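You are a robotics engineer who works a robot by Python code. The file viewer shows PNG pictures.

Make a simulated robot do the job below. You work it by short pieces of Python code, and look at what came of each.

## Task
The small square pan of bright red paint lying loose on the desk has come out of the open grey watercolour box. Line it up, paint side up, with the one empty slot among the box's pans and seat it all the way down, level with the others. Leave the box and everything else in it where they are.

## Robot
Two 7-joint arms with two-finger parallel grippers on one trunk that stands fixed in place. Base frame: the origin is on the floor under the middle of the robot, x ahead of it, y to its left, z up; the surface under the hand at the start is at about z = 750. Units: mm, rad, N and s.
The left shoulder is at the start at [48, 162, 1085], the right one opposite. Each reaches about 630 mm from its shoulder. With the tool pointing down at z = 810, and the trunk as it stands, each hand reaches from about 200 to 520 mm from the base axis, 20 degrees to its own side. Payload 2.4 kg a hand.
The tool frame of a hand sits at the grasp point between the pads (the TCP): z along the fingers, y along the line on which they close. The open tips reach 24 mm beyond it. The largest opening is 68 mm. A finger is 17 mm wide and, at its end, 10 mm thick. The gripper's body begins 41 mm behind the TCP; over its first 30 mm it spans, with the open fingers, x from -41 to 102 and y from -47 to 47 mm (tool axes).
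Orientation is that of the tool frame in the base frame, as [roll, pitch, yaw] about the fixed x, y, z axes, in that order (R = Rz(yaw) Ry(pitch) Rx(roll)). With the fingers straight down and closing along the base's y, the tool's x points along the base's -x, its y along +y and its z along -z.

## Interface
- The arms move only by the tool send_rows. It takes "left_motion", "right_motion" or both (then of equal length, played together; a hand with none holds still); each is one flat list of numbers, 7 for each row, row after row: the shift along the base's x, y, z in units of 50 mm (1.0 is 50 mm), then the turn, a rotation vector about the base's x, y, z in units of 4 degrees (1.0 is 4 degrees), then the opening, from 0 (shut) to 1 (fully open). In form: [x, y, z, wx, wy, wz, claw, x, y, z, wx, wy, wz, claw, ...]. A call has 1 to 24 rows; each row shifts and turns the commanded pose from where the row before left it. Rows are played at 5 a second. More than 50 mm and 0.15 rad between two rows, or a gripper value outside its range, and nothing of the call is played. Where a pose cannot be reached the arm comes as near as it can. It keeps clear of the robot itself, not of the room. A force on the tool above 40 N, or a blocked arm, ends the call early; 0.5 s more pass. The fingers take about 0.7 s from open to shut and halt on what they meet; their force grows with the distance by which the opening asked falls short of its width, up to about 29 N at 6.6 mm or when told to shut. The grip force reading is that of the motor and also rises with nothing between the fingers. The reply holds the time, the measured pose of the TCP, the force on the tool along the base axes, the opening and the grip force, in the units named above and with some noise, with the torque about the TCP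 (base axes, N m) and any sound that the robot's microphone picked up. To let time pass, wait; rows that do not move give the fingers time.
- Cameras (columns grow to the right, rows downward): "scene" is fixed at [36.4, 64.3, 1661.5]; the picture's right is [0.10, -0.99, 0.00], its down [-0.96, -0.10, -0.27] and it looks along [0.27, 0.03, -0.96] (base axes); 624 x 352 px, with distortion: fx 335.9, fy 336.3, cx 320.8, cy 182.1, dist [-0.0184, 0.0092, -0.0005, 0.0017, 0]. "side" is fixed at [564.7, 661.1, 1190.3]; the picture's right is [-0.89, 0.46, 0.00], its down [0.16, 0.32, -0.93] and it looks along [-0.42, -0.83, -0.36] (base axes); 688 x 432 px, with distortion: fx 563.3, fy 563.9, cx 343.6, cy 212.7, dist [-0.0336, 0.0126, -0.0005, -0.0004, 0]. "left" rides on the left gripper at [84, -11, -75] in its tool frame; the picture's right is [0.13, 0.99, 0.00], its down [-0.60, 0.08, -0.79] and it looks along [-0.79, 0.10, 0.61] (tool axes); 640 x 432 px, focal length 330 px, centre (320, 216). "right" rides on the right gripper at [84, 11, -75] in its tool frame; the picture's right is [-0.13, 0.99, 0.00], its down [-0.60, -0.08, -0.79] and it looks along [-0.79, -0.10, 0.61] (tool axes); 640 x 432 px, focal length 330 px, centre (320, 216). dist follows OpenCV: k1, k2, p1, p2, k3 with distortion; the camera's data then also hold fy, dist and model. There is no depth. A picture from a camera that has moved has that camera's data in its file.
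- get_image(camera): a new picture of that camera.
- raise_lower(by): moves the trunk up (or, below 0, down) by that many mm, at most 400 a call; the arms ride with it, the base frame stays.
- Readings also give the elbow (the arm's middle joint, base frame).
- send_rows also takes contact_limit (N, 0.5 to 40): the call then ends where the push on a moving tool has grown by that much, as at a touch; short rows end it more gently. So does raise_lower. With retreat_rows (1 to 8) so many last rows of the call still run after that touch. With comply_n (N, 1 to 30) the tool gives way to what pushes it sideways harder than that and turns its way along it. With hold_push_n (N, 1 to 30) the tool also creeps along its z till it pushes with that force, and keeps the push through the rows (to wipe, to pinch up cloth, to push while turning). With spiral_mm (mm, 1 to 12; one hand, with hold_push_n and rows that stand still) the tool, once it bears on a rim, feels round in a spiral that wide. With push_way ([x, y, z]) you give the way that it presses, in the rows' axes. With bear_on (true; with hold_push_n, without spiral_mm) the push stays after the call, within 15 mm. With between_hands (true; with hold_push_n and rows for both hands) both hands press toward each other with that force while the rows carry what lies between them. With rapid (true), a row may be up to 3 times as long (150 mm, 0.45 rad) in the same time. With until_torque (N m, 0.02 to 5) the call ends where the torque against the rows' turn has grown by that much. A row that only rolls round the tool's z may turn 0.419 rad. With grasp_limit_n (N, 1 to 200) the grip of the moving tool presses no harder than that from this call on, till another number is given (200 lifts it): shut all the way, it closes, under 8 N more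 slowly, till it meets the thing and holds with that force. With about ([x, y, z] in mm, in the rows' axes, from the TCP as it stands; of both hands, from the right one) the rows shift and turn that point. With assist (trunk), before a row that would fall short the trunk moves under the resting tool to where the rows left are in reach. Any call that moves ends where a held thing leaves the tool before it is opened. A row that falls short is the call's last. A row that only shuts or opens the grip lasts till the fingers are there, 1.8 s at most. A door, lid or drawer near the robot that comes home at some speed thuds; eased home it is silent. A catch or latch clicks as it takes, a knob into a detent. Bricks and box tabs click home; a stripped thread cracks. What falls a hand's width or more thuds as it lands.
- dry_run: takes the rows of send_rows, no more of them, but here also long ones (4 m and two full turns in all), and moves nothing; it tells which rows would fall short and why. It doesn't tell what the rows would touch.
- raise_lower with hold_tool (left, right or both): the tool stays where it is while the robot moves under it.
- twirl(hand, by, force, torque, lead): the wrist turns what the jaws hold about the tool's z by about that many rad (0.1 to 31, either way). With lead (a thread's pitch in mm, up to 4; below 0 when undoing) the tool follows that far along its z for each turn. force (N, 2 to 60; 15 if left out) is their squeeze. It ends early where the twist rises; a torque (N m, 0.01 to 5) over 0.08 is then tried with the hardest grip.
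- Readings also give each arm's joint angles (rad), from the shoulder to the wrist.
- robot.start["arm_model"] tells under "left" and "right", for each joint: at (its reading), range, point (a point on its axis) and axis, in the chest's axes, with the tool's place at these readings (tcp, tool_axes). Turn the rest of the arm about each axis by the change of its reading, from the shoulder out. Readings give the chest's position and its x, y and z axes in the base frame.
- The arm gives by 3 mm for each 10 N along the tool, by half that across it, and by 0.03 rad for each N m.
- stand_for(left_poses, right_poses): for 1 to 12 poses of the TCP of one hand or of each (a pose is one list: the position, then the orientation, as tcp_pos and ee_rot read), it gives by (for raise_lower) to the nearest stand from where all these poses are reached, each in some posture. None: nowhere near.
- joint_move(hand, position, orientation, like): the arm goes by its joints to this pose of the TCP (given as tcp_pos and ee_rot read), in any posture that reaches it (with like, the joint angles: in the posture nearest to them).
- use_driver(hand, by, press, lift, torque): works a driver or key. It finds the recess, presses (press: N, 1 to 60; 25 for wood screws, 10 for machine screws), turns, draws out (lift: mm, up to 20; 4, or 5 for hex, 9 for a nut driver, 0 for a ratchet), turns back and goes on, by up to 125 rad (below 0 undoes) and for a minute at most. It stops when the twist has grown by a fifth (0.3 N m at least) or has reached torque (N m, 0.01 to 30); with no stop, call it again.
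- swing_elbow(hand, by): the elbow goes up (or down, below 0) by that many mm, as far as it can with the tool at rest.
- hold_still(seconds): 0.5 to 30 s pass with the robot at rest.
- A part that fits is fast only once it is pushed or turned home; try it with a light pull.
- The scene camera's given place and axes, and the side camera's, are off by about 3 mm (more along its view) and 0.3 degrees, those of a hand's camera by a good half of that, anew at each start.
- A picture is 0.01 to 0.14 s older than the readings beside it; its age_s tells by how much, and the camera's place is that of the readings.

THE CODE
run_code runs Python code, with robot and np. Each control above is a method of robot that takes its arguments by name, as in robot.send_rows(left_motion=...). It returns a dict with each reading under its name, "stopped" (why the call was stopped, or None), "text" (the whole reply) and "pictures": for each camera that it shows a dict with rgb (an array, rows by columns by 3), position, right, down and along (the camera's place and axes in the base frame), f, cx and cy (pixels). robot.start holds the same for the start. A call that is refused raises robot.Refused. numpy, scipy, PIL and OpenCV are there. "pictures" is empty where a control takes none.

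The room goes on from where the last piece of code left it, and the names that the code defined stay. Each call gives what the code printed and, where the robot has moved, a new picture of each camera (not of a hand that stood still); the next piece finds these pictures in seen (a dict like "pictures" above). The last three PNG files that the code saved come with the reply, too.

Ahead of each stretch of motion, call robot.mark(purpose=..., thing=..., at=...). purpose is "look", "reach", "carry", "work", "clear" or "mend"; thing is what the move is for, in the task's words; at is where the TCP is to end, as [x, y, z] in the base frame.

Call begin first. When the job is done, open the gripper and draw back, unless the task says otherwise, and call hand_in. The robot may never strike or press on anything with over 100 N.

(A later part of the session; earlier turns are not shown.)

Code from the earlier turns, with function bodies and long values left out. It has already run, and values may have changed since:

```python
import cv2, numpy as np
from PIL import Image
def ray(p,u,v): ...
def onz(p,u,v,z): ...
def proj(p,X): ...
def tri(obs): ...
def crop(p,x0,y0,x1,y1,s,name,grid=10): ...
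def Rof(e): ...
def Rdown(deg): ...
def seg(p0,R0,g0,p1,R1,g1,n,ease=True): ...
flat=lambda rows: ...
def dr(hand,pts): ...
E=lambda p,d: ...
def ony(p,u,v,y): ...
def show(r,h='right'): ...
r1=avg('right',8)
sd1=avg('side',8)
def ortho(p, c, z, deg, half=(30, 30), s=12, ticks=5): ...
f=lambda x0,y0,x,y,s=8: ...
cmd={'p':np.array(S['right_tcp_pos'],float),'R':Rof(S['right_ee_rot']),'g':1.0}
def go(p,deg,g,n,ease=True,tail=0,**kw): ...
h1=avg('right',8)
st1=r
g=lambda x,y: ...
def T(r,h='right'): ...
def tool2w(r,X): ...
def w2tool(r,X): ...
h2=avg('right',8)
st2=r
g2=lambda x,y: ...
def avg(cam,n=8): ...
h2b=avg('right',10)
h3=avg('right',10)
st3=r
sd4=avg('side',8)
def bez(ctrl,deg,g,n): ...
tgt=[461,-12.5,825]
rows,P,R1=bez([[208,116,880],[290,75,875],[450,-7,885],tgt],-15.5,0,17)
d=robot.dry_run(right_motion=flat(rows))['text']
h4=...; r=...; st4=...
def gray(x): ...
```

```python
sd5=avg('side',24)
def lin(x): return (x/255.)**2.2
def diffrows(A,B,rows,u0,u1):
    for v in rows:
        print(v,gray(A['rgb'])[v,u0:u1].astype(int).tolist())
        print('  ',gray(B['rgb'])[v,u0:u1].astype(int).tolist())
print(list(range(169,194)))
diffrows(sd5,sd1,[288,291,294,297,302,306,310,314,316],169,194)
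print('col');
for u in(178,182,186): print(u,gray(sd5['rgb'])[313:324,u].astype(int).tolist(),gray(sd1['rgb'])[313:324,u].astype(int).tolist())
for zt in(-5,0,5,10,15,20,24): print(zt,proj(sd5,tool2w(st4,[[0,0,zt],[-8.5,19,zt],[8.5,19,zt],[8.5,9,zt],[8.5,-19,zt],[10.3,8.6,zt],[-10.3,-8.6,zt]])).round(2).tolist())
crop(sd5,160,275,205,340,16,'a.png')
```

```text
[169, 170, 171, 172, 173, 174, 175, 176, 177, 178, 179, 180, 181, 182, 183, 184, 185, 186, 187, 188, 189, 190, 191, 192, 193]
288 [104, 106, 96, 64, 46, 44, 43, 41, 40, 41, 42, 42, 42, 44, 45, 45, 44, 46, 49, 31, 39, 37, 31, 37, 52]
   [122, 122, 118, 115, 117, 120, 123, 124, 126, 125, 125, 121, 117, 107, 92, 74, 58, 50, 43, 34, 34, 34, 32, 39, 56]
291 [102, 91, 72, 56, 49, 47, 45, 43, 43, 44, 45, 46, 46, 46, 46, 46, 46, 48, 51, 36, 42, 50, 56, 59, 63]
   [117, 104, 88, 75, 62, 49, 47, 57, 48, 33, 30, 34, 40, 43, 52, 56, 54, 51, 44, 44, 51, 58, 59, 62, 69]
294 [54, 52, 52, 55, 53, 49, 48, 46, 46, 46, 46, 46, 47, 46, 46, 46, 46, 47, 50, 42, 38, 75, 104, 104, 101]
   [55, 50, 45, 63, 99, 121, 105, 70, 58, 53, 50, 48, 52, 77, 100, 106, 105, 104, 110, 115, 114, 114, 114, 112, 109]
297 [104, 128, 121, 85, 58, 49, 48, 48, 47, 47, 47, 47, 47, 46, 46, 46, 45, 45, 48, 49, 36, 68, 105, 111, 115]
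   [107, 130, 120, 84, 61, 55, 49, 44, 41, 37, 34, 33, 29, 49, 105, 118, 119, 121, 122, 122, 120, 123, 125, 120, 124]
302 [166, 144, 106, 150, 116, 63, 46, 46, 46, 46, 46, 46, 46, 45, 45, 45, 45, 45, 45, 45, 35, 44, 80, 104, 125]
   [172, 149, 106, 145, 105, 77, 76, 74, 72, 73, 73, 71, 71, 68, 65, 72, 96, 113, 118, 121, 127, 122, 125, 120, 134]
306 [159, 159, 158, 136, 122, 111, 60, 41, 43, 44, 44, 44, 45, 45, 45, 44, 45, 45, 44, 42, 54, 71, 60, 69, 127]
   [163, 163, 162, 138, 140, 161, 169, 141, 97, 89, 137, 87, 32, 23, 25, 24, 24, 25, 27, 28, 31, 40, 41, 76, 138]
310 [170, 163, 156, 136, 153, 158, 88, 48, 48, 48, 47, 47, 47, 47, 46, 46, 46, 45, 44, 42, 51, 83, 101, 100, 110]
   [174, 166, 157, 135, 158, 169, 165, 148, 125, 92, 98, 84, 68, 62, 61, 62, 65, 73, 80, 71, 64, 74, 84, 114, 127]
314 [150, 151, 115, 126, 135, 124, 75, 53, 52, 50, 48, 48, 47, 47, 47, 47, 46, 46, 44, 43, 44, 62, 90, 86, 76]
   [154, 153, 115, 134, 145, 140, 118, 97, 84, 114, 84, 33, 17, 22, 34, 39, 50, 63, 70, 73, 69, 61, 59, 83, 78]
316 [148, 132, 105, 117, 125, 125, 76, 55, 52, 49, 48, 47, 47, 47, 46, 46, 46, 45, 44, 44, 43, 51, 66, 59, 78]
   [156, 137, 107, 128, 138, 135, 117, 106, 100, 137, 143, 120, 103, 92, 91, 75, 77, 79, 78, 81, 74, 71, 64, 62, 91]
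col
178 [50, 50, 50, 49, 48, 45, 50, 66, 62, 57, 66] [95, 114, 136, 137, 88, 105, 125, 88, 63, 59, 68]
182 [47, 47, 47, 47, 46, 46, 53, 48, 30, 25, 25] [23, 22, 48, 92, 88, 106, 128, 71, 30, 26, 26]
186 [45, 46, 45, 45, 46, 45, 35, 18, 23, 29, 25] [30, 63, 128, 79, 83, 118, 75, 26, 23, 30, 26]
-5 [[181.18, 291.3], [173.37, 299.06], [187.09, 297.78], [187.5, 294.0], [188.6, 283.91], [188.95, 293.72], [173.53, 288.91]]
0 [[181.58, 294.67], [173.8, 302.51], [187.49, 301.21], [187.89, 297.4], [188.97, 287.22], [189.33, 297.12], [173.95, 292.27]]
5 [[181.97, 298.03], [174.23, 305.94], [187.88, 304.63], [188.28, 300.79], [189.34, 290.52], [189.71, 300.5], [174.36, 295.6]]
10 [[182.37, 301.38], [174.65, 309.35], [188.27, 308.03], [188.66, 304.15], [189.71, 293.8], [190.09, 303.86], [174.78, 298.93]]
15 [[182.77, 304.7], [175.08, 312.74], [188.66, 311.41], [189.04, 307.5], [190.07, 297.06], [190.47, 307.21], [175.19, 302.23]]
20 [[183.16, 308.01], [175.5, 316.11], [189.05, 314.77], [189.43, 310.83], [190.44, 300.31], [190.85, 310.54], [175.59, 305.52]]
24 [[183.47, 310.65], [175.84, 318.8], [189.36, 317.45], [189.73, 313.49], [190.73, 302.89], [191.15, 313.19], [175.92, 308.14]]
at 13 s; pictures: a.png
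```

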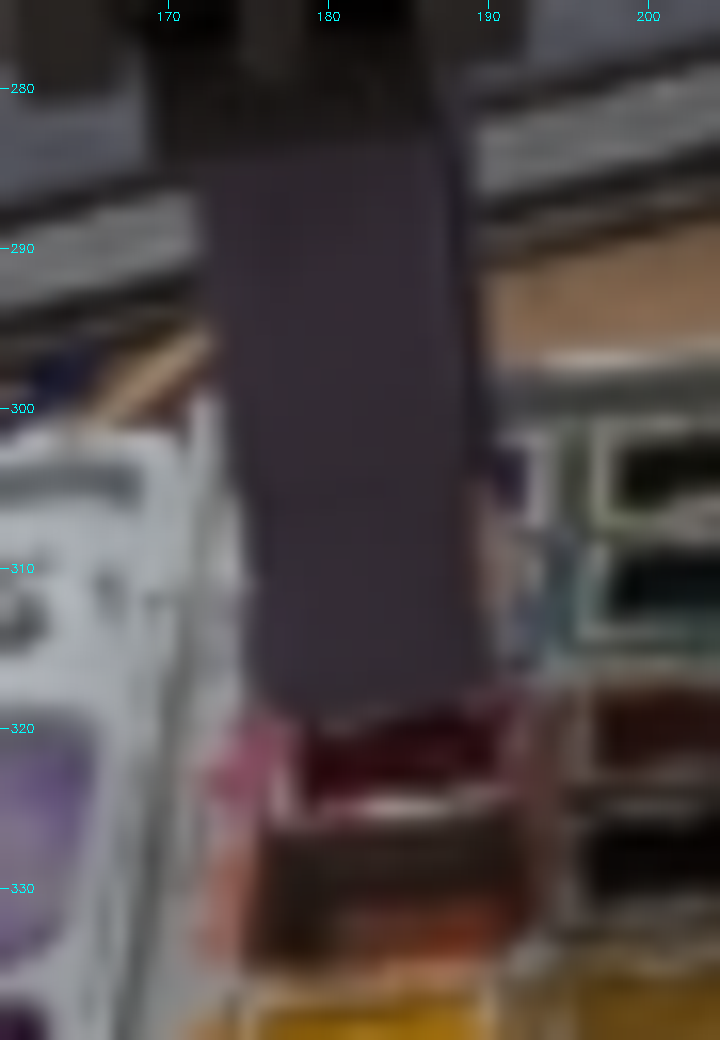

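```python
a_=np.array([np.cos(np.radians(-15.5)),np.sin(np.radians(-15.5)),0]);b_=np.array([-a_[1],a_[0],0])
# hand camera from TCP reading with its nominal mount
def nominal(h,s):
    p,R=T(s);q=dict(h)
    q['position']=p+R.apply([84,11,-75]);q['along']=R.apply([-0.7868,-0.1024,0.6087]);q['right']=R.apply([-0.129,0.9916,0]);q['down']=np.cross(q['along'],q['right']);return q
sdc=dict(sd1);sdc['cx']=sd1['cx']+0.05;sdc['cy']=sd1['cy']+1.1
h4n=nominal(h4,st4)
c0=T(st4)[0]
for hh,nm in((h4,'given'),(h4n,'nominal')):
  for z in(774,775,776,777,778,779):
    A=ortho(sdc,c0-12*a_,z,-15.5,(35,70),5,0);B=ortho(hh,c0-12*a_+1.6*b_,z,-15.5,(35,70),5,0)
    out=[]
    for (y0,y1,x0,x1) in((70,290,60,260),(70,290,490,660),(165,290,260,490)):
        t=cv2.GaussianBlur(gray(B),(0,0),sigmaX=8,sigmaY=4);t=(t-cv2.GaussianBlur(t,(0,0),15))[y0:y1,x0:x1];a=gray(A);a=a-cv2.GaussianBlur(a,(0,0),15)
        m=cv2.matchTemplate(a[y0-25:y1+25,x0-25:x1+25],t,cv2.TM_CCOEFF_NORMED);_,mx,_,l=cv2.minMaxLoc(m);out.append((round(mx,2),(l[0]-25)/5,(l[1]-25)/5))
    print(nm,z,out)
Image.fromarray(np.vstack([ortho(sdc,c0-12*a_,776,-15.5,(30,70),9),ortho(h4n,c0-12*a_+1.6*b_,776,-15.5,(30,70),9)])).save('a.png')
```

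```text
given 774 [(0.5, 2.4, 1.0), (0.81, 2.6, 1.0), (0.79, 2.4, 0.8)]
given 775 [(0.5, 0.8, 0.6), (0.82, 1.2, 0.6), (0.77, 0.8, 0.4)]
given 776 [(0.49, -1.0, 0.4), (0.83, 0.0, 0.2), (0.77, -0.6, 0.2)]
given 777 [(0.46, -2.6, -0.2), (0.83, -1.4, -0.2), (0.77, -2.2, -0.2)]
given 778 [(0.42, -4.2, -0.6), (0.83, -2.6, -0.6), (0.75, -3.6, -0.6)]
given 779 [(0.33, -5.0, -1.2), (0.82, -4.0, -1.0), (0.71, -5.0, -0.8)]
nominal 774 [(0.48, 2.4, 1.4), (0.78, 1.6, 1.6), (0.78, 1.8, 1.2)]
nominal 775 [(0.49, 0.8, 1.0), (0.8, 0.4, 1.2), (0.78, 0.4, 0.8)]
nominal 776 [(0.49, -0.8, 0.6), (0.81, -1.0, 0.8), (0.76, -1.2, 0.6)]
nominal 777 [(0.48, -2.6, 0.2), (0.82, -2.2, 0.4), (0.76, -2.6, 0.2)]
nominal 778 [(0.45, -4.2, -0.2), (0.83, -3.6, 0.0), (0.77, -4.2, -0.2)]
nominal 779 [(0.35, -5.0, -0.8), (0.83, -4.8, -0.4), (0.73, -5.0, -0.6)]
at 13 s; pictures: a.png
```

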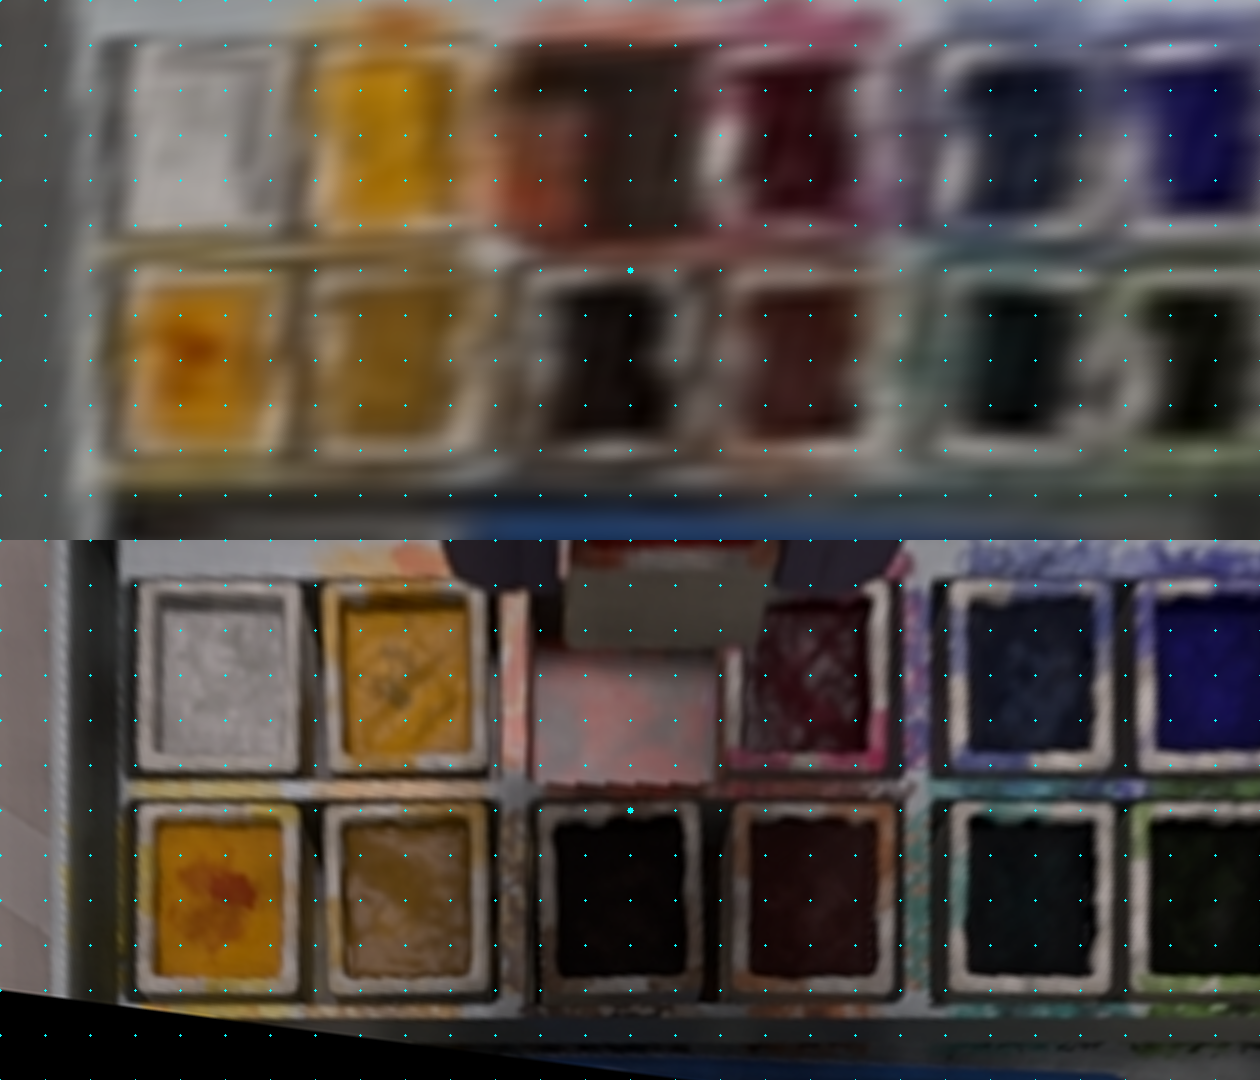

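```python
I={'right_tcp_pos':[0,0,0],'right_ee_rot':Rdown(0).as_euler('xyz')}
h3t=nominal(h3,I); h4t=nominal(h4,I)
top3=[g2(352,458),g2(743,420),g2(768,742),g2(425,776)]; bot3=[g2(365,322),g2(732,286)]
for zt in(19,20,21):
    P=np.array([onz(h3t,u,v,-zt) for u,v in top3]);print(zt,P.round(2).tolist(),P.mean(0).round(2))
for zt in(28,29,30): print(zt,np.array([onz(h3t,u,v,-zt) for u,v in bot3]).round(2).tolist())
br=lambda im,k:np.clip(im.astype(float)*k,0,255).astype(np.uint8)
Image.fromarray(np.hstack([br(ortho(h3t,(0,1.6),-20,0,(20,15),20),2),br(ortho(h4t,(0,1.6),-20,0,(20,15),20),2)])).save('a.png')
Image.fromarray(br(ortho(h4n,c0+1.6*b_,776,-15.5,(22,32),20),1.6)).save('b.png')
sd4=sd4
print(list(range(385,410)))
for v in(326,331,336,339,342,345,347): print(v,gray(sd4['rgb'])[v,385:410].astype(int).tolist())
for zt in(0,10,20,24,29): print(zt,proj(sd4,tool2w(st3,[[-8.5,19,zt],[8.5,19,zt],[-8.5,-9,zt],[-10.3,8.6,zt],[-10.3,-8.6,zt]])).round(2).tolist())
```

```text
19 [[-9.75, -8.19, -19.0], [-9.59, 9.25, -19.0], [10.36, 8.98, -19.0], [10.53, -8.4, -19.0]] [  0.39   0.41 -19.  ]
20 [[-8.96, -8.4, -20.0], [-8.8, 9.23, -20.0], [11.37, 8.96, -20.0], [11.54, -8.61, -20.0]] [  1.29   0.3  -20.  ]
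21 [[-8.17, -8.6, -21.0], [-8.01, 9.21, -21.0], [12.37, 8.94, -21.0], [12.54, -8.81, -21.0]] [  2.18   0.18 -21.  ]
28 [[-10.34, -7.91, -28.0], [-10.1, 9.15, -28.0]]
29 [[-9.62, -8.1, -29.0], [-9.38, 9.13, -29.0]]
30 [[-8.91, -8.28, -30.0], [-8.67, 9.12, -30.0]]
[385, 386, 387, 388, 389, 390, 391, 392, 393, 394, 395, 396, 397, 398, 399, 400, 401, 402, 403, 404, 405, 406, 407, 408, 409]
326 [71, 70, 71, 69, 61, 48, 33, 34, 55, 50, 45, 43, 43, 42, 42, 43, 42, 41, 41, 41, 42, 44, 60, 77, 59]
331 [68, 67, 68, 68, 58, 40, 30, 35, 54, 49, 45, 44, 43, 43, 42, 43, 44, 44, 43, 43, 44, 45, 48, 42, 39]
336 [68, 66, 65, 67, 71, 64, 59, 50, 53, 46, 42, 42, 42, 42, 42, 42, 42, 43, 42, 42, 43, 49, 54, 41, 29]
339 [64, 61, 63, 82, 91, 61, 38, 46, 53, 49, 47, 45, 46, 45, 45, 45, 46, 46, 47, 46, 48, 58, 65, 66, 69]
342 [59, 55, 58, 78, 89, 80, 64, 57, 52, 48, 48, 47, 47, 47, 47, 47, 46, 47, 47, 47, 47, 58, 66, 66, 68]
345 [60, 57, 56, 65, 78, 51, 32, 45, 47, 46, 46, 46, 46, 45, 45, 44, 45, 45, 45, 44, 46, 57, 62, 64, 66]
347 [64, 60, 59, 61, 66, 47, 30, 42, 45, 43, 41, 41, 40, 40, 39, 40, 40, 40, 40, 40, 43, 55, 61, 64, 66]
0 [[392.35, 333.39], [405.25, 332.91], [389.37, 321.92], [389.87, 329.09], [388.09, 322.13]]
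10 [[392.11, 339.91], [404.94, 339.42], [389.15, 328.28], [389.64, 335.55], [387.88, 328.49]]
20 [[391.87, 346.37], [404.64, 345.87], [388.94, 334.58], [389.42, 341.95], [387.67, 334.79]]
24 [[391.77, 348.93], [404.52, 348.43], [388.85, 337.08], [389.33, 344.49], [387.58, 337.3]]
29 [[391.65, 352.13], [404.36, 351.62], [388.74, 340.2], [389.22, 347.65], [387.48, 340.41]]
at 13 s; pictures: a.png, b.png
```

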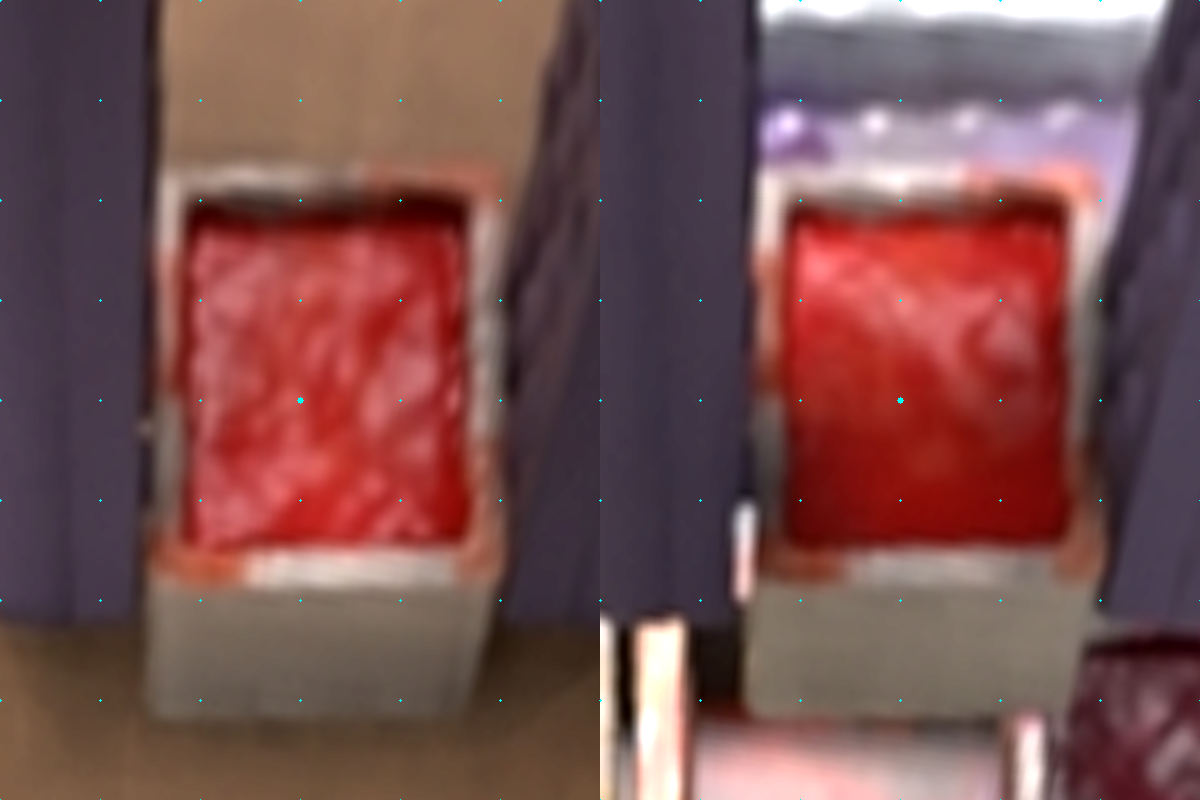

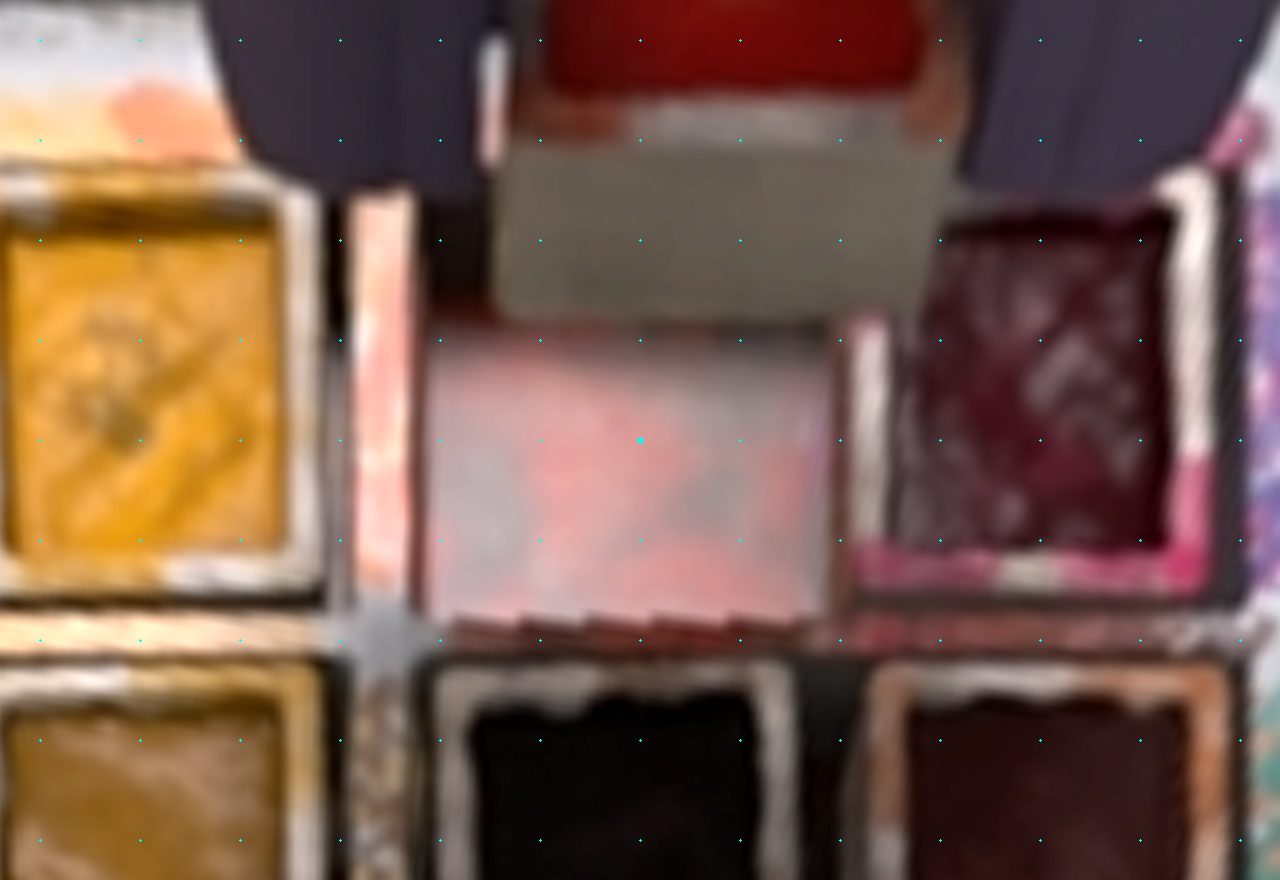

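```python
tgt=cmd['p']+1.3*a_+1.5*b_+[0,0,-17.7]
robot.mark(purpose='carry',thing='red paint pan',at=[460.7,-10.6,808.5])
r=go(tgt,-15.0,0,5)
h5=avg('right',12); st5=r; sd6=avg('side',16)
h5n=nominal(h5,st5); c5=T(st5)[0]
crop(br(h5['rgb'],1.5),250,70,390,190,8,'a.png')
Image.fromarray(br(ortho(h5n,c5,776.3,-15.0,(22,32),20),1.6)).save('b.png')
crop(sd6,160,295,205,350,16,'c.png')
```

```text
stopped None
time_s 13.9
right_tcp_pos [458.9, -11.6, 807.7]
right_ee_rot [-3.142, -0.001, 2.881]
right_contact_force [-0.3, -0.7, -0.5]
right_wrist_torque [-0.01, 0.01, -0.01]
right_gripper_width 17.0
right_finger_force 11.2
right_joint angles [1.695, 0.175, -1.487, 1.134, 1.48, -1.606, 1.216]
right_elbow [305.5, -178.0, 969.7]
chest position [52.4, 0.6, 985.2]
at 14 s; pictures: scene, right, side, a.png, b.png, c.png
```

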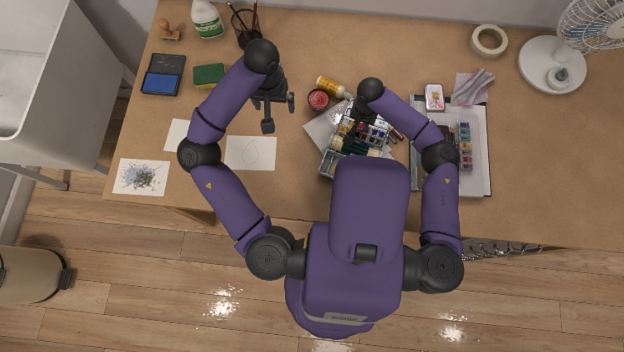

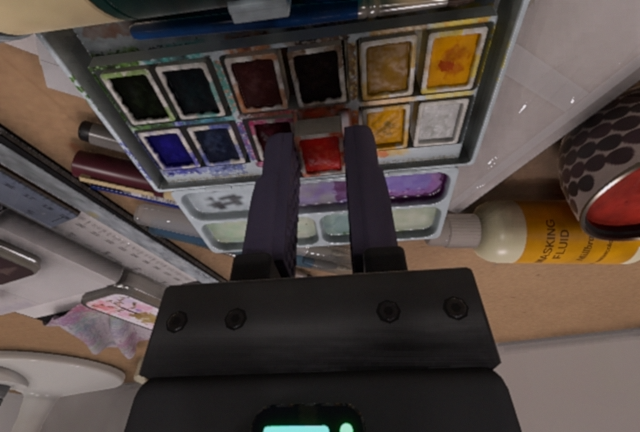

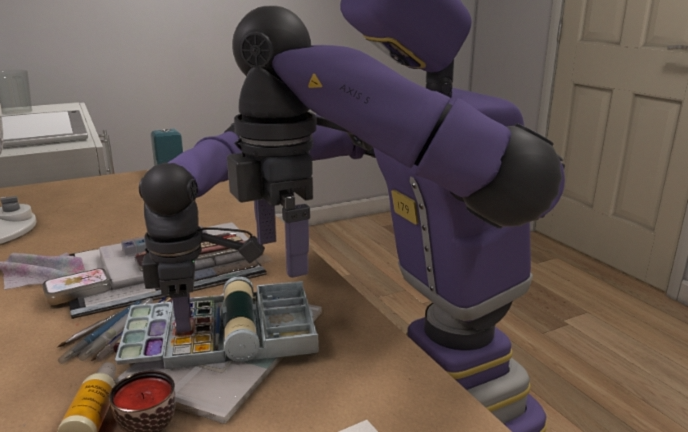

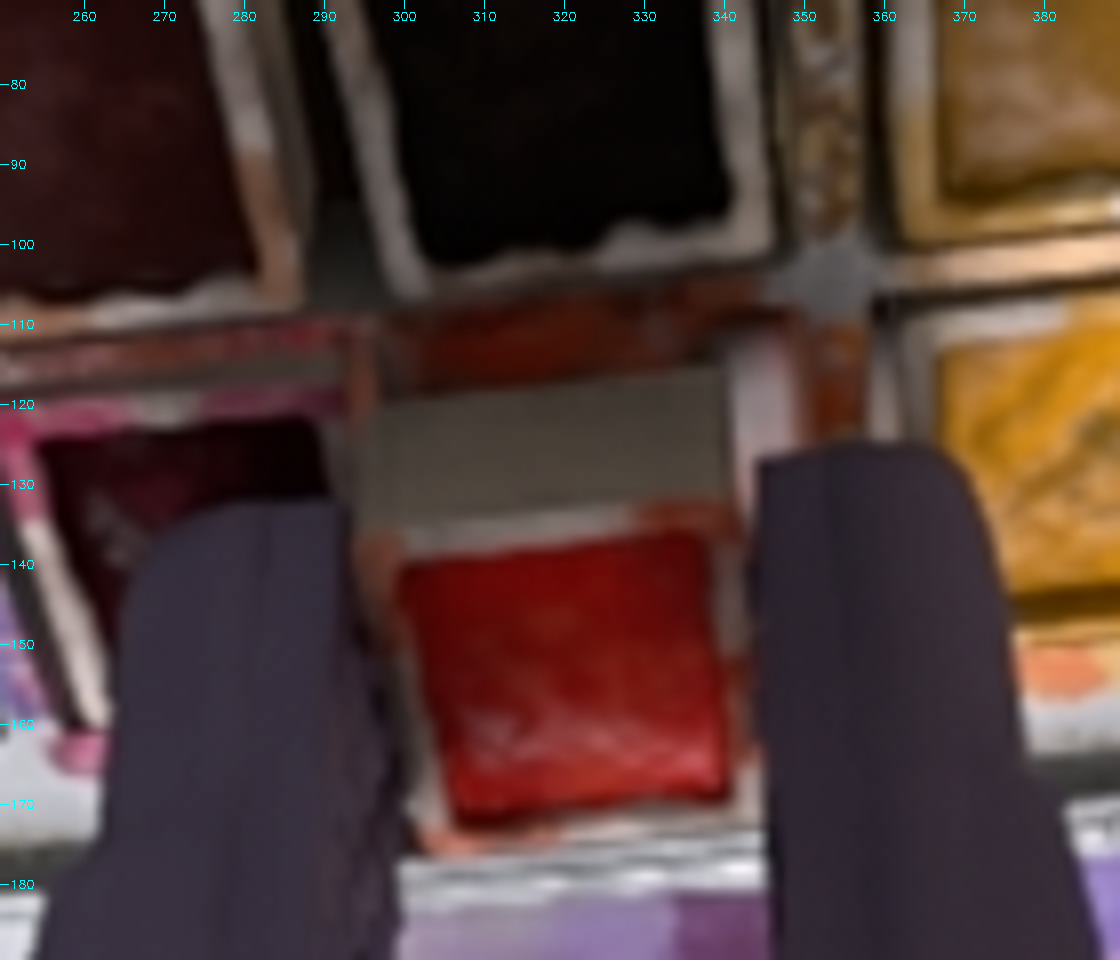

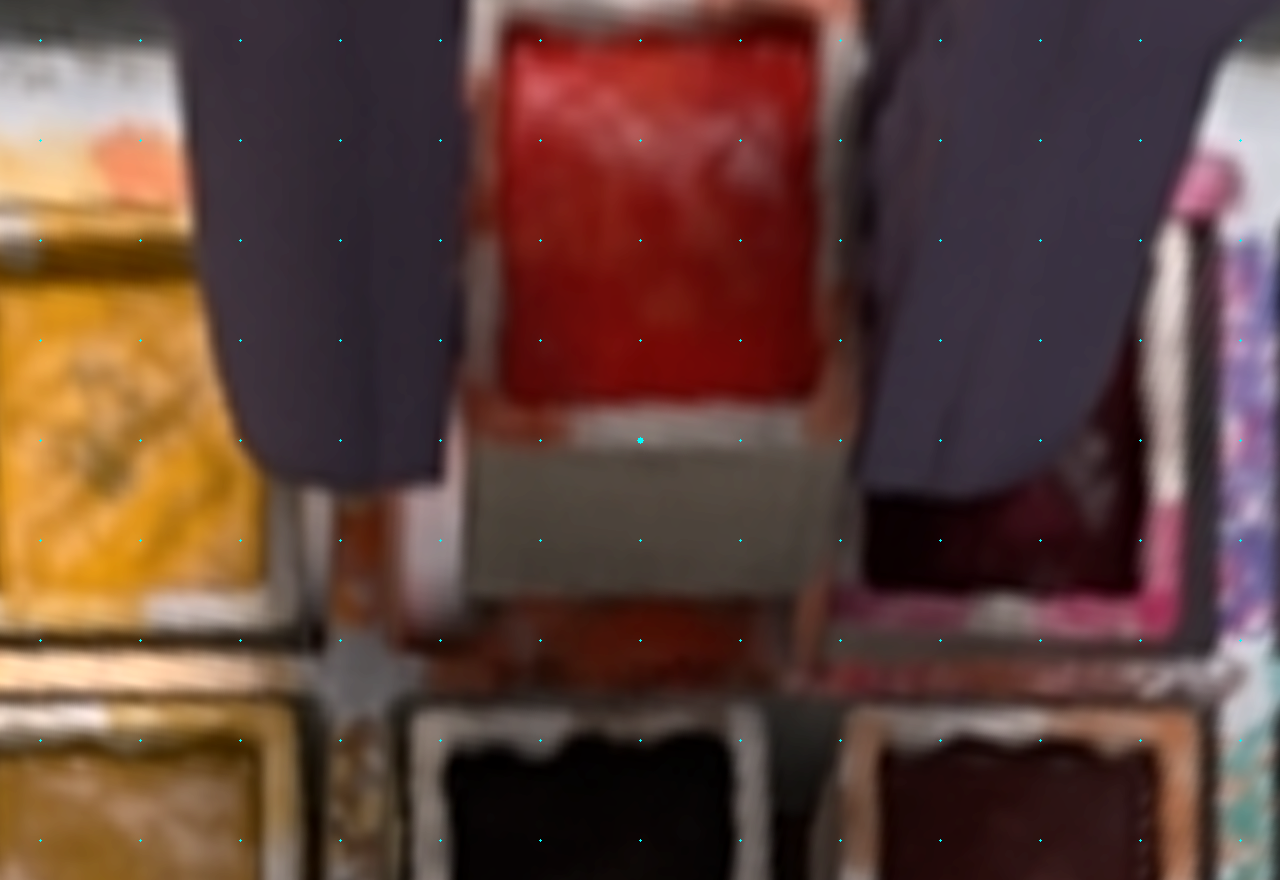

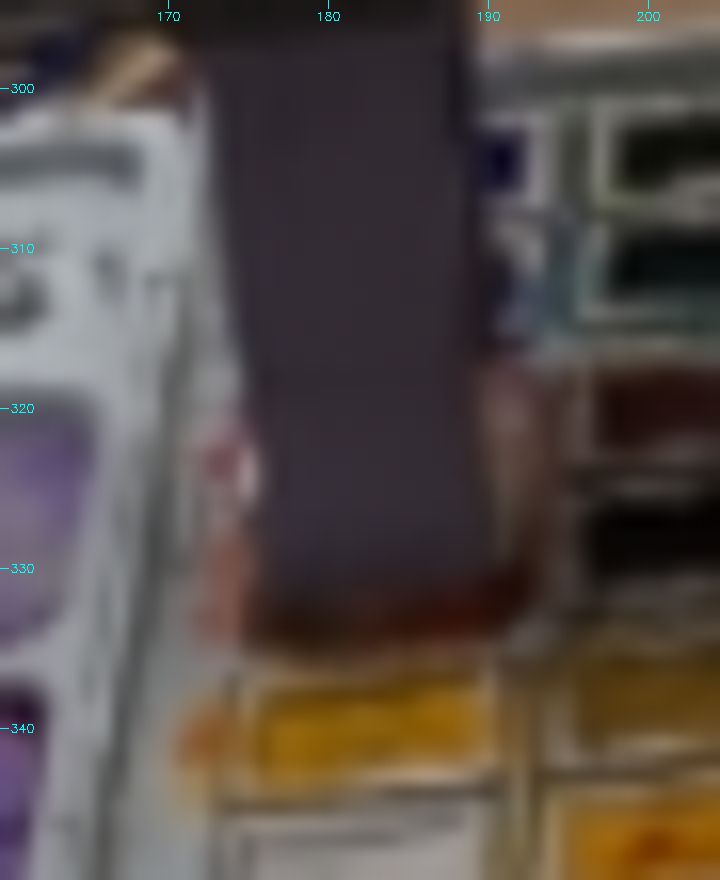

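```python
robot.mark(purpose='carry',thing='red paint pan',at=[460,-10.5,801.5])
d1=0.8*b_-0.15*a_+[0,0,-1.0]
rows=[list(d1/50)+[0,0,0,0]]+[[0,0,-1.4/50,0,0,0,0]]*4
r=robot.send_rows(right_motion=flat(rows),contact_limit=2.5); print(r['text'])
cmd['p']=cmd['p']+d1+[0,0,-5.6]
h6=avg('right',12); st6=r; sd7=avg('side',16)
h6n=nominal(h6,st6); c6=T(st6)[0]
crop(br(h6['rgb'],1.5),250,70,390,190,8,'a.png')
Image.fromarray(br(ortho(h6n,c6,776.3,-15.0,(22,32),20),1.6)).save('b.png')
crop(sd7,160,295,205,350,16,'c.png')
```

```text
time_s: 15.3
left_tcp_pos: [398.2, 204.6, 985.4]
left_ee_rot: [-3.139, -0.004, -3.14]
left_contact_force: [0.3, 1.4, 0.8]
left_wrist_torque: [0.02, 0.01, -0.01]
left_gripper_width: 67.9
left_finger_force: 0.0
left_joint angles: [2.133, 0.826, -1.407, 1.508, 1.817, -2.016, 0.759]
left_elbow: [233.9, 320.6, 1054.0]
right_tcp_pos: [461.6, -10.5, 801.0]
right_ee_rot: [-3.142, -0.001, 2.881]
right_contact_force: [-0.2, 0.0, -0.3]
right_wrist_torque: [0.01, 0.01, 0.04]
right_gripper_width: 17.0
right_finger_force: 11.0
right_joint angles: [1.682, 0.169, -1.492, 1.122, 1.471, -1.593, 1.211]
right_elbow: [307.2, -177.0, 965.2]
right joints allow a turn about the tool's z of: [1.745, -4.189]
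trunk travel left (down, up): [-200.0, 650.0]
chest position: [52.4, 0.7, 985.2]
chest axes: [[0.9814, -0.0002, -0.1918], [0.0, 1.0, -0.0013], [0.1918, 0.0013, 0.9814]]
at 15 s; pictures: scene, right, side, a.png, b.png, c.png
```

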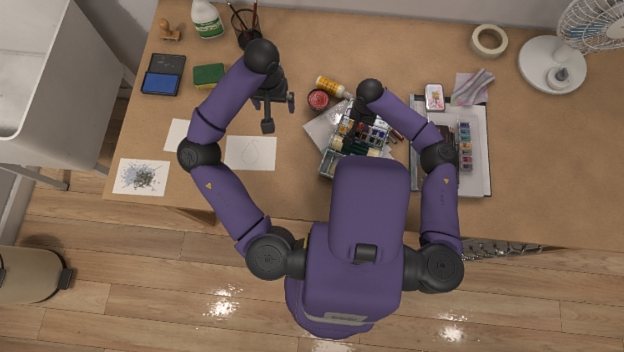

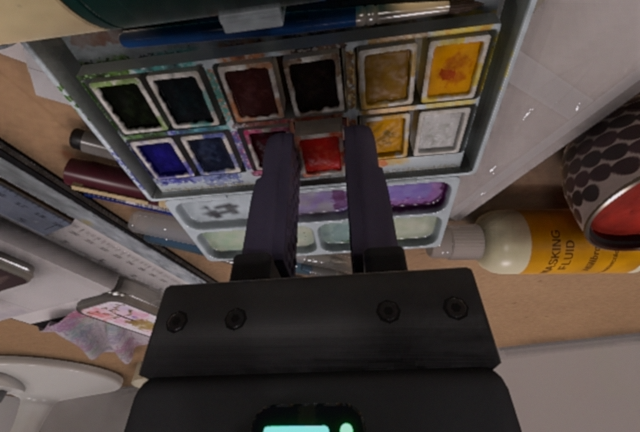

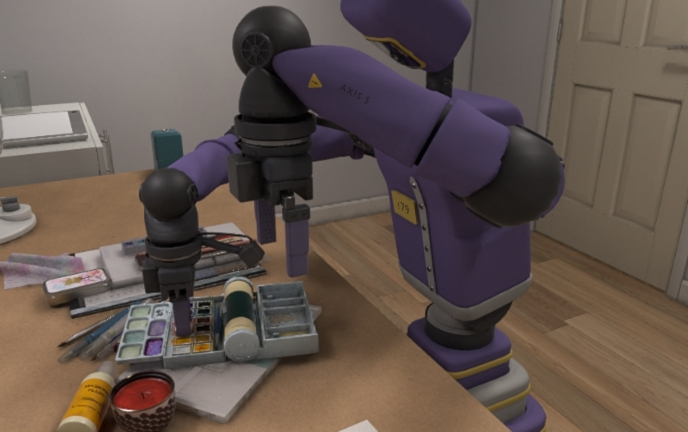

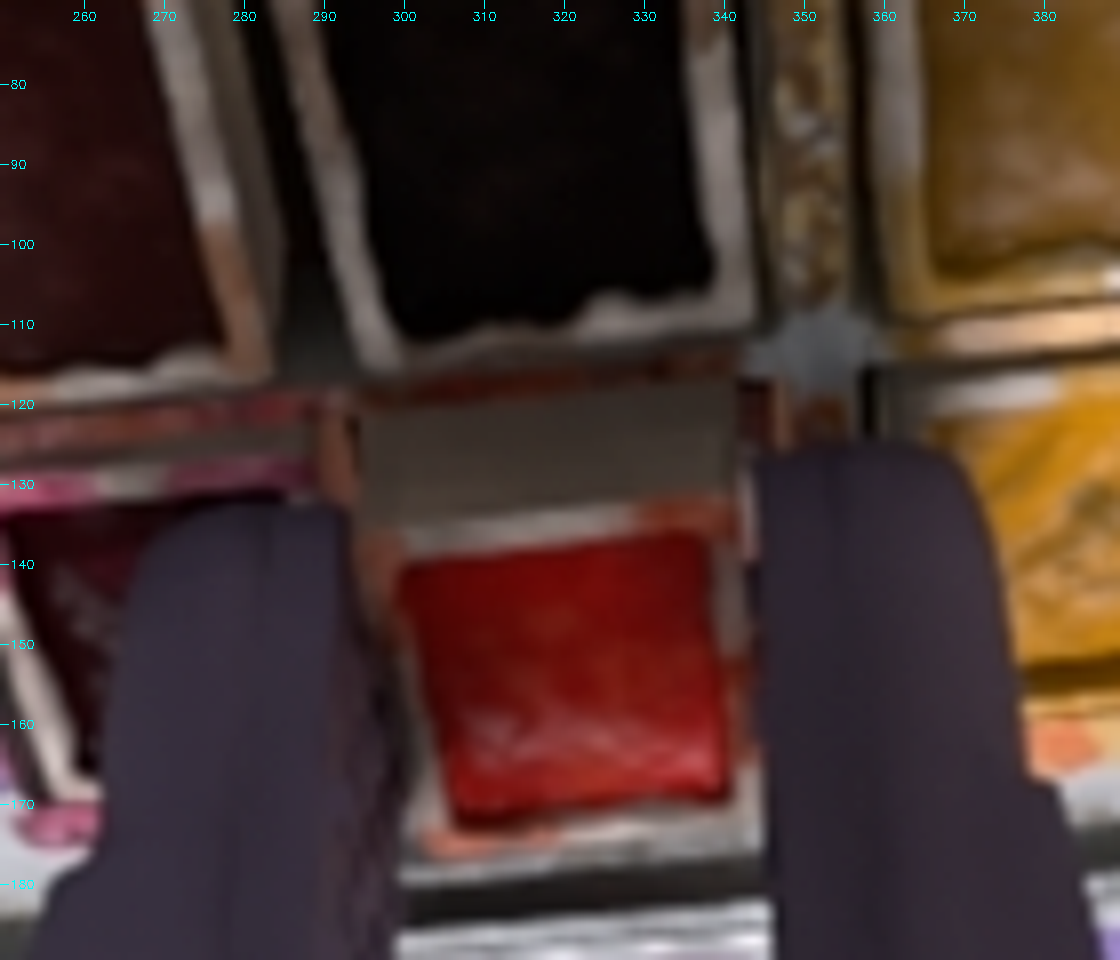

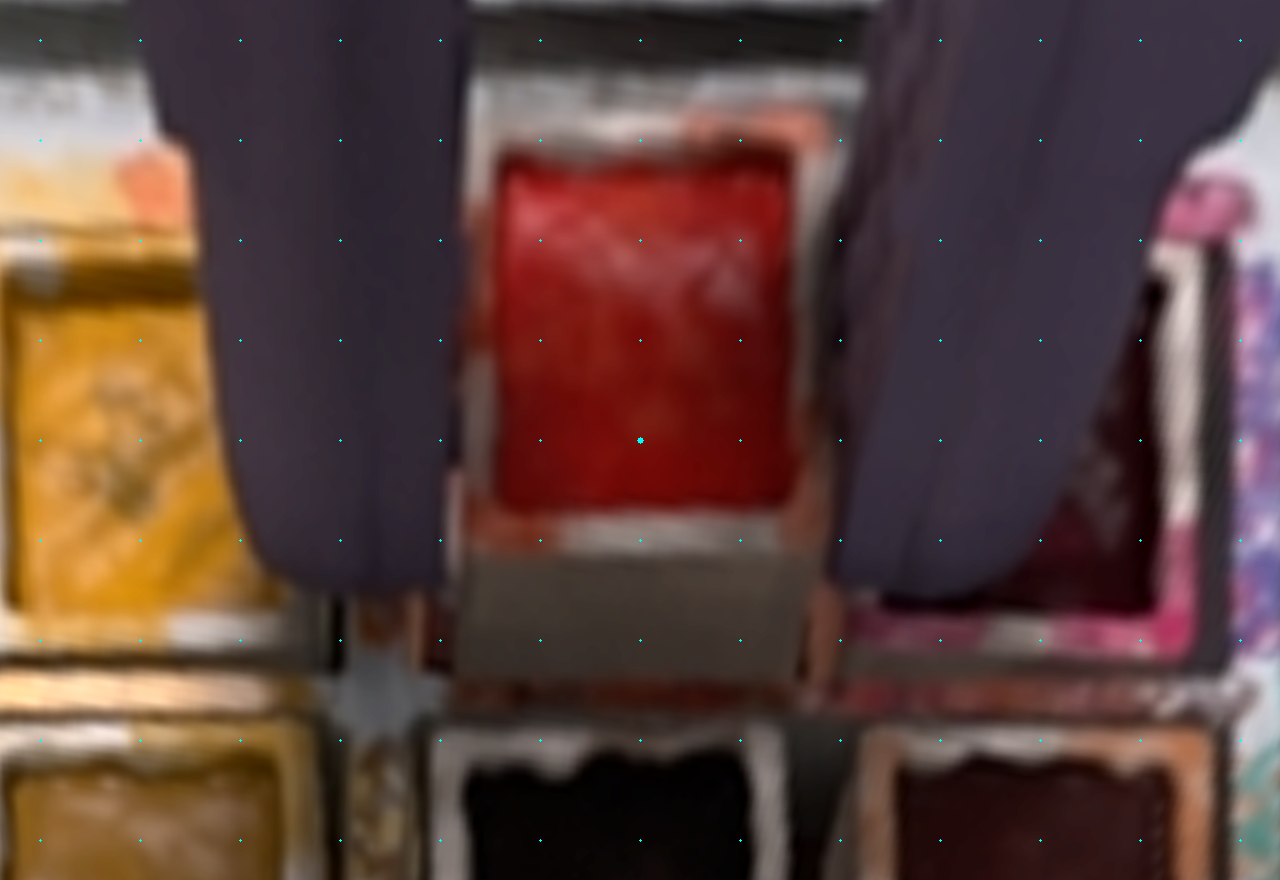

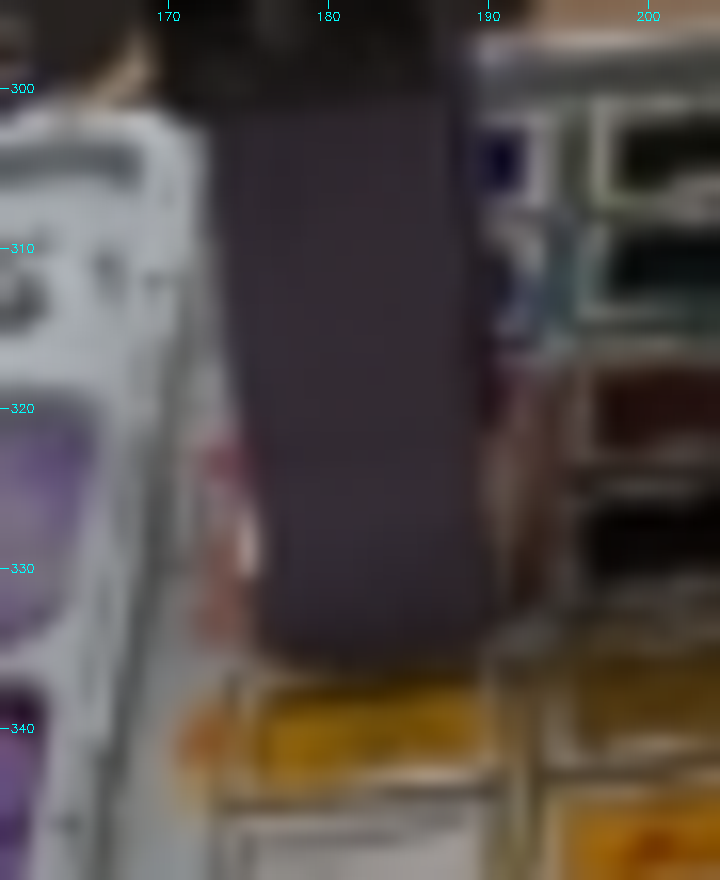

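```python
for u in(305,318,332):
    print(u,list(range(110,126)))
    for h in(h4,h5,h6): print('  ',h['rgb'][110:126,u-1:u+2,1].mean(1).round().astype(int).tolist())
# scale of the box in tool frame across the three heights
h5t=nominal(h5,I);h6t=nominal(h6,I)
def feat(h,zt): return ortho(h,(-22,0),-zt,0,(16,65),8,0)
ref=gray(feat(h4t,50.1))
for nm,h,z0 in(('5',h5t,32),('6',h6t,25.5)):
    B=gray(feat(h,z0)); W=np.eye(2,3,dtype=np.float32)
    hp=lambda x:(x-cv2.GaussianBlur(x,(0,0),10))
    mask=np.ones(ref.shape,np.uint8);mask[:40]=0
    cc,W=cv2.findTransformECC(hp(ref),hp(B),W,cv2.MOTION_AFFINE,(3,200,1e-6),mask,5)
    c=W@np.array([520,128,1])-[520,128]
    print(nm,cc,W.round(4).tolist(),'shift b,a',-c/8,'true zt',(z0+75)/W[0,0]-75)
```

```text
305 [110, 111, 112, 113, 114, 115, 116, 117, 118, 119, 120, 121, 122, 123, 124, 125]
   [81, 77, 71, 66, 59, 50, 42, 35, 29, 34, 46, 51, 52, 54, 55, 56]
   [11, 10, 10, 10, 9, 10, 10, 10, 12, 22, 35, 38, 39, 41, 42, 42]
   [1, 2, 17, 34, 38, 33, 23, 15, 9, 10, 17, 27, 30, 31, 31, 32]
318 [110, 111, 112, 113, 114, 115, 116, 117, 118, 119, 120, 121, 122, 123, 124, 125]
   [90, 82, 74, 66, 56, 48, 40, 34, 45, 52, 52, 53, 54, 54, 55, 56]
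   [14, 14, 13, 11, 10, 10, 10, 14, 27, 34, 36, 37, 38, 40, 42, 42]
   [10, 27, 35, 30, 24, 22, 16, 13, 15, 21, 26, 29, 29, 30, 30, 31]
332 [110, 111, 112, 113, 114, 115, 116, 117, 118, 119, 120, 121, 122, 123, 124, 125]
   [90, 80, 68, 56, 48, 42, 44, 50, 51, 50, 50, 51, 53, 53, 54, 56]
   [23, 24, 24, 23, 20, 19, 27, 35, 35, 36, 37, 38, 39, 40, 40, 41]
   [62, 48, 30, 22, 16, 11, 9, 15, 25, 28, 28, 29, 29, 31, 33, 34]
5 0.19633445381949685 [[1.0084999799728394, -0.016300000250339508, -35.863399505615234], [-0.07240000367164612, 0.9941999912261963, 57.20029830932617]] shift b,a [ 4.19253135 -2.34731025] true zt 31.100151
Traceback (most recent call last):
  File "code23", line 13, in <module>
    cc,W=cv2.findTransformECC(hp(ref),hp(B),W,cv2.MOTION_AFFINE,(3,200,1e-6),mask,5)
         ~~~~~~~~~~~~~~~~~~~~^^^^^^^^^^^^^^^^^^^^^^^^^^^^^^^^^^^^^^^^^^^^^^^^^^^^^^^
cv2.error: OpenCV(4.12.0) /io/opencv/modules/video/src/ecc.cpp:589: error: (-7:Iterations do not converge) The algorithm stopped before its convergence. The correlation is going to be minimized. Images may be uncorrelated or non-overlapped in function 'findTransformECC'
at 15 s; pictures: none, as the robot has not moved
```

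```python
robot.mark(purpose='carry',thing='red paint pan',at=[460.5,-10.5,800])
r=robot.send_rows(right_motion=flat([[0,0,-0.6/50,0,0,0,0]]*2),contact_limit=2.0); show(r)
cmd['p']=cmd['p']+[0,0,-1.2]
h7=avg('right',12); st7=r
crop(br(h7['rgb'],1.5),250,70,390,190,8,'a.png')
```

```text
stopped None
time_s 16.1
right_tcp_pos [460.3, -10.6, 800.0]
right_ee_rot [-3.142, -0.001, 2.881]
right_contact_force [-1.1, 0.0, 0.7]
right_wrist_torque [-0.01, 0.02, -0.01]
right_gripper_width 17.0
right_finger_force 10.5
right_joint angles [1.679, 0.169, -1.492, 1.122, 1.47, -1.59, 1.211]
right_elbow [305.4, -175.2, 964.8]
chest position [52.3, 0.7, 985.3]
at 16 s; pictures: scene, side, a.png
```

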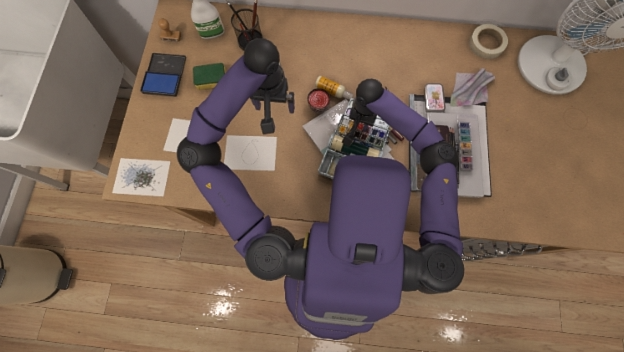

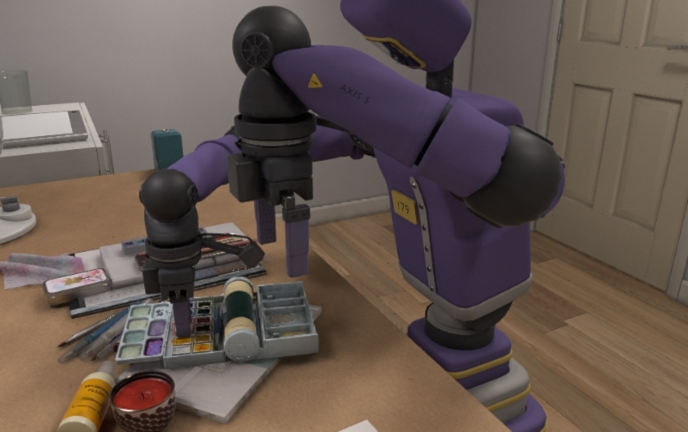

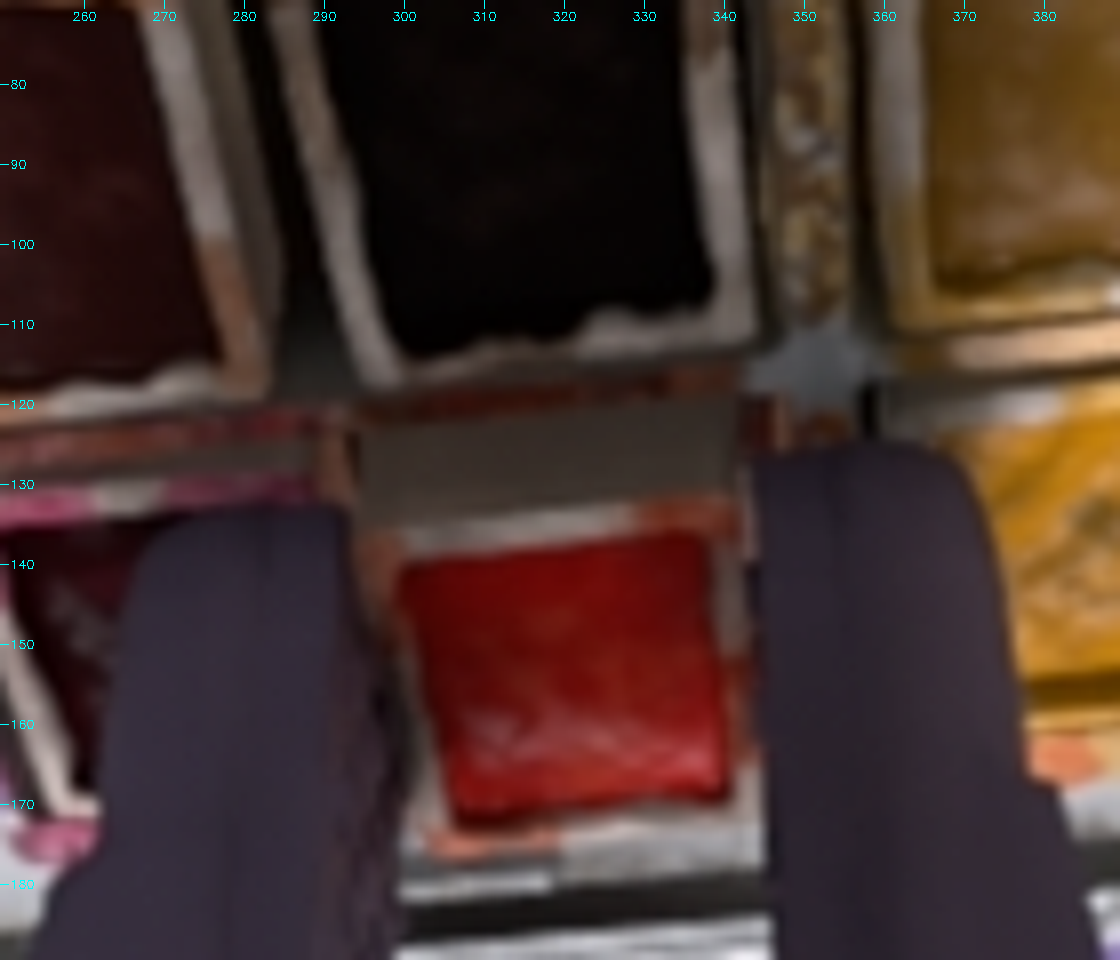

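```python
robot.mark(purpose='clear',thing='red paint pan',at=[460.5,-10.5,800])
r=robot.send_rows(right_motion=flat([[0]*6+[0.35]]*2)); print(r['text'])
cmd['g']=0.35
h8=avg('right',12); st8=r; sd8=avg('side',16)
crop(br(h8['rgb'],1.5),250,70,390,190,8,'a.png')
Image.fromarray(br(ortho(nominal(h8,I),(0,0),-25,0,(22,32),20),1.6)).save('b.png')
```

```text
time_s: 17.0
left_tcp_pos: [398.2, 204.6, 985.5]
left_ee_rot: [-3.139, -0.004, -3.14]
left_contact_force: [0.4, -0.7, -0.3]
left_mean force: [0.18, -0.01, 0.03]
left_wrist_torque: [0.01, 0.02, -0.06]
left_gripper_width: 67.9
left_finger_force: 0.1
left_joint angles: [2.133, 0.826, -1.407, 1.508, 1.817, -2.016, 0.759]
left_elbow: [233.9, 320.6, 1054.0]
right_tcp_pos: [460.3, -10.7, 800.2]
right_ee_rot: [-3.142, -0.003, 2.881]
right_contact_force: [0.5, 0.1, 0.1]
right_mean force: [0.17, 0.08, 0.08]
right_wrist_torque: [-0.03, 0.0, 0.0]
right_gripper_width: 24.1
right_finger_force: 0.0
right_joint angles: [1.681, 0.168, -1.492, 1.121, 1.47, -1.593, 1.211]
right_elbow: [303.0, -174.5, 966.4]
right joints allow a turn about the tool's z of: [1.745, -4.189]
trunk travel left (down, up): [-200.0, 650.0]
chest position: [52.4, 0.7, 985.2]
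chest axes: [[0.9814, -0.0002, -0.1917], [0.0, 1.0, -0.0013], [0.1917, 0.0013, 0.9814]]
at 17 s; pictures: scene, right, side, a.png, b.png
```

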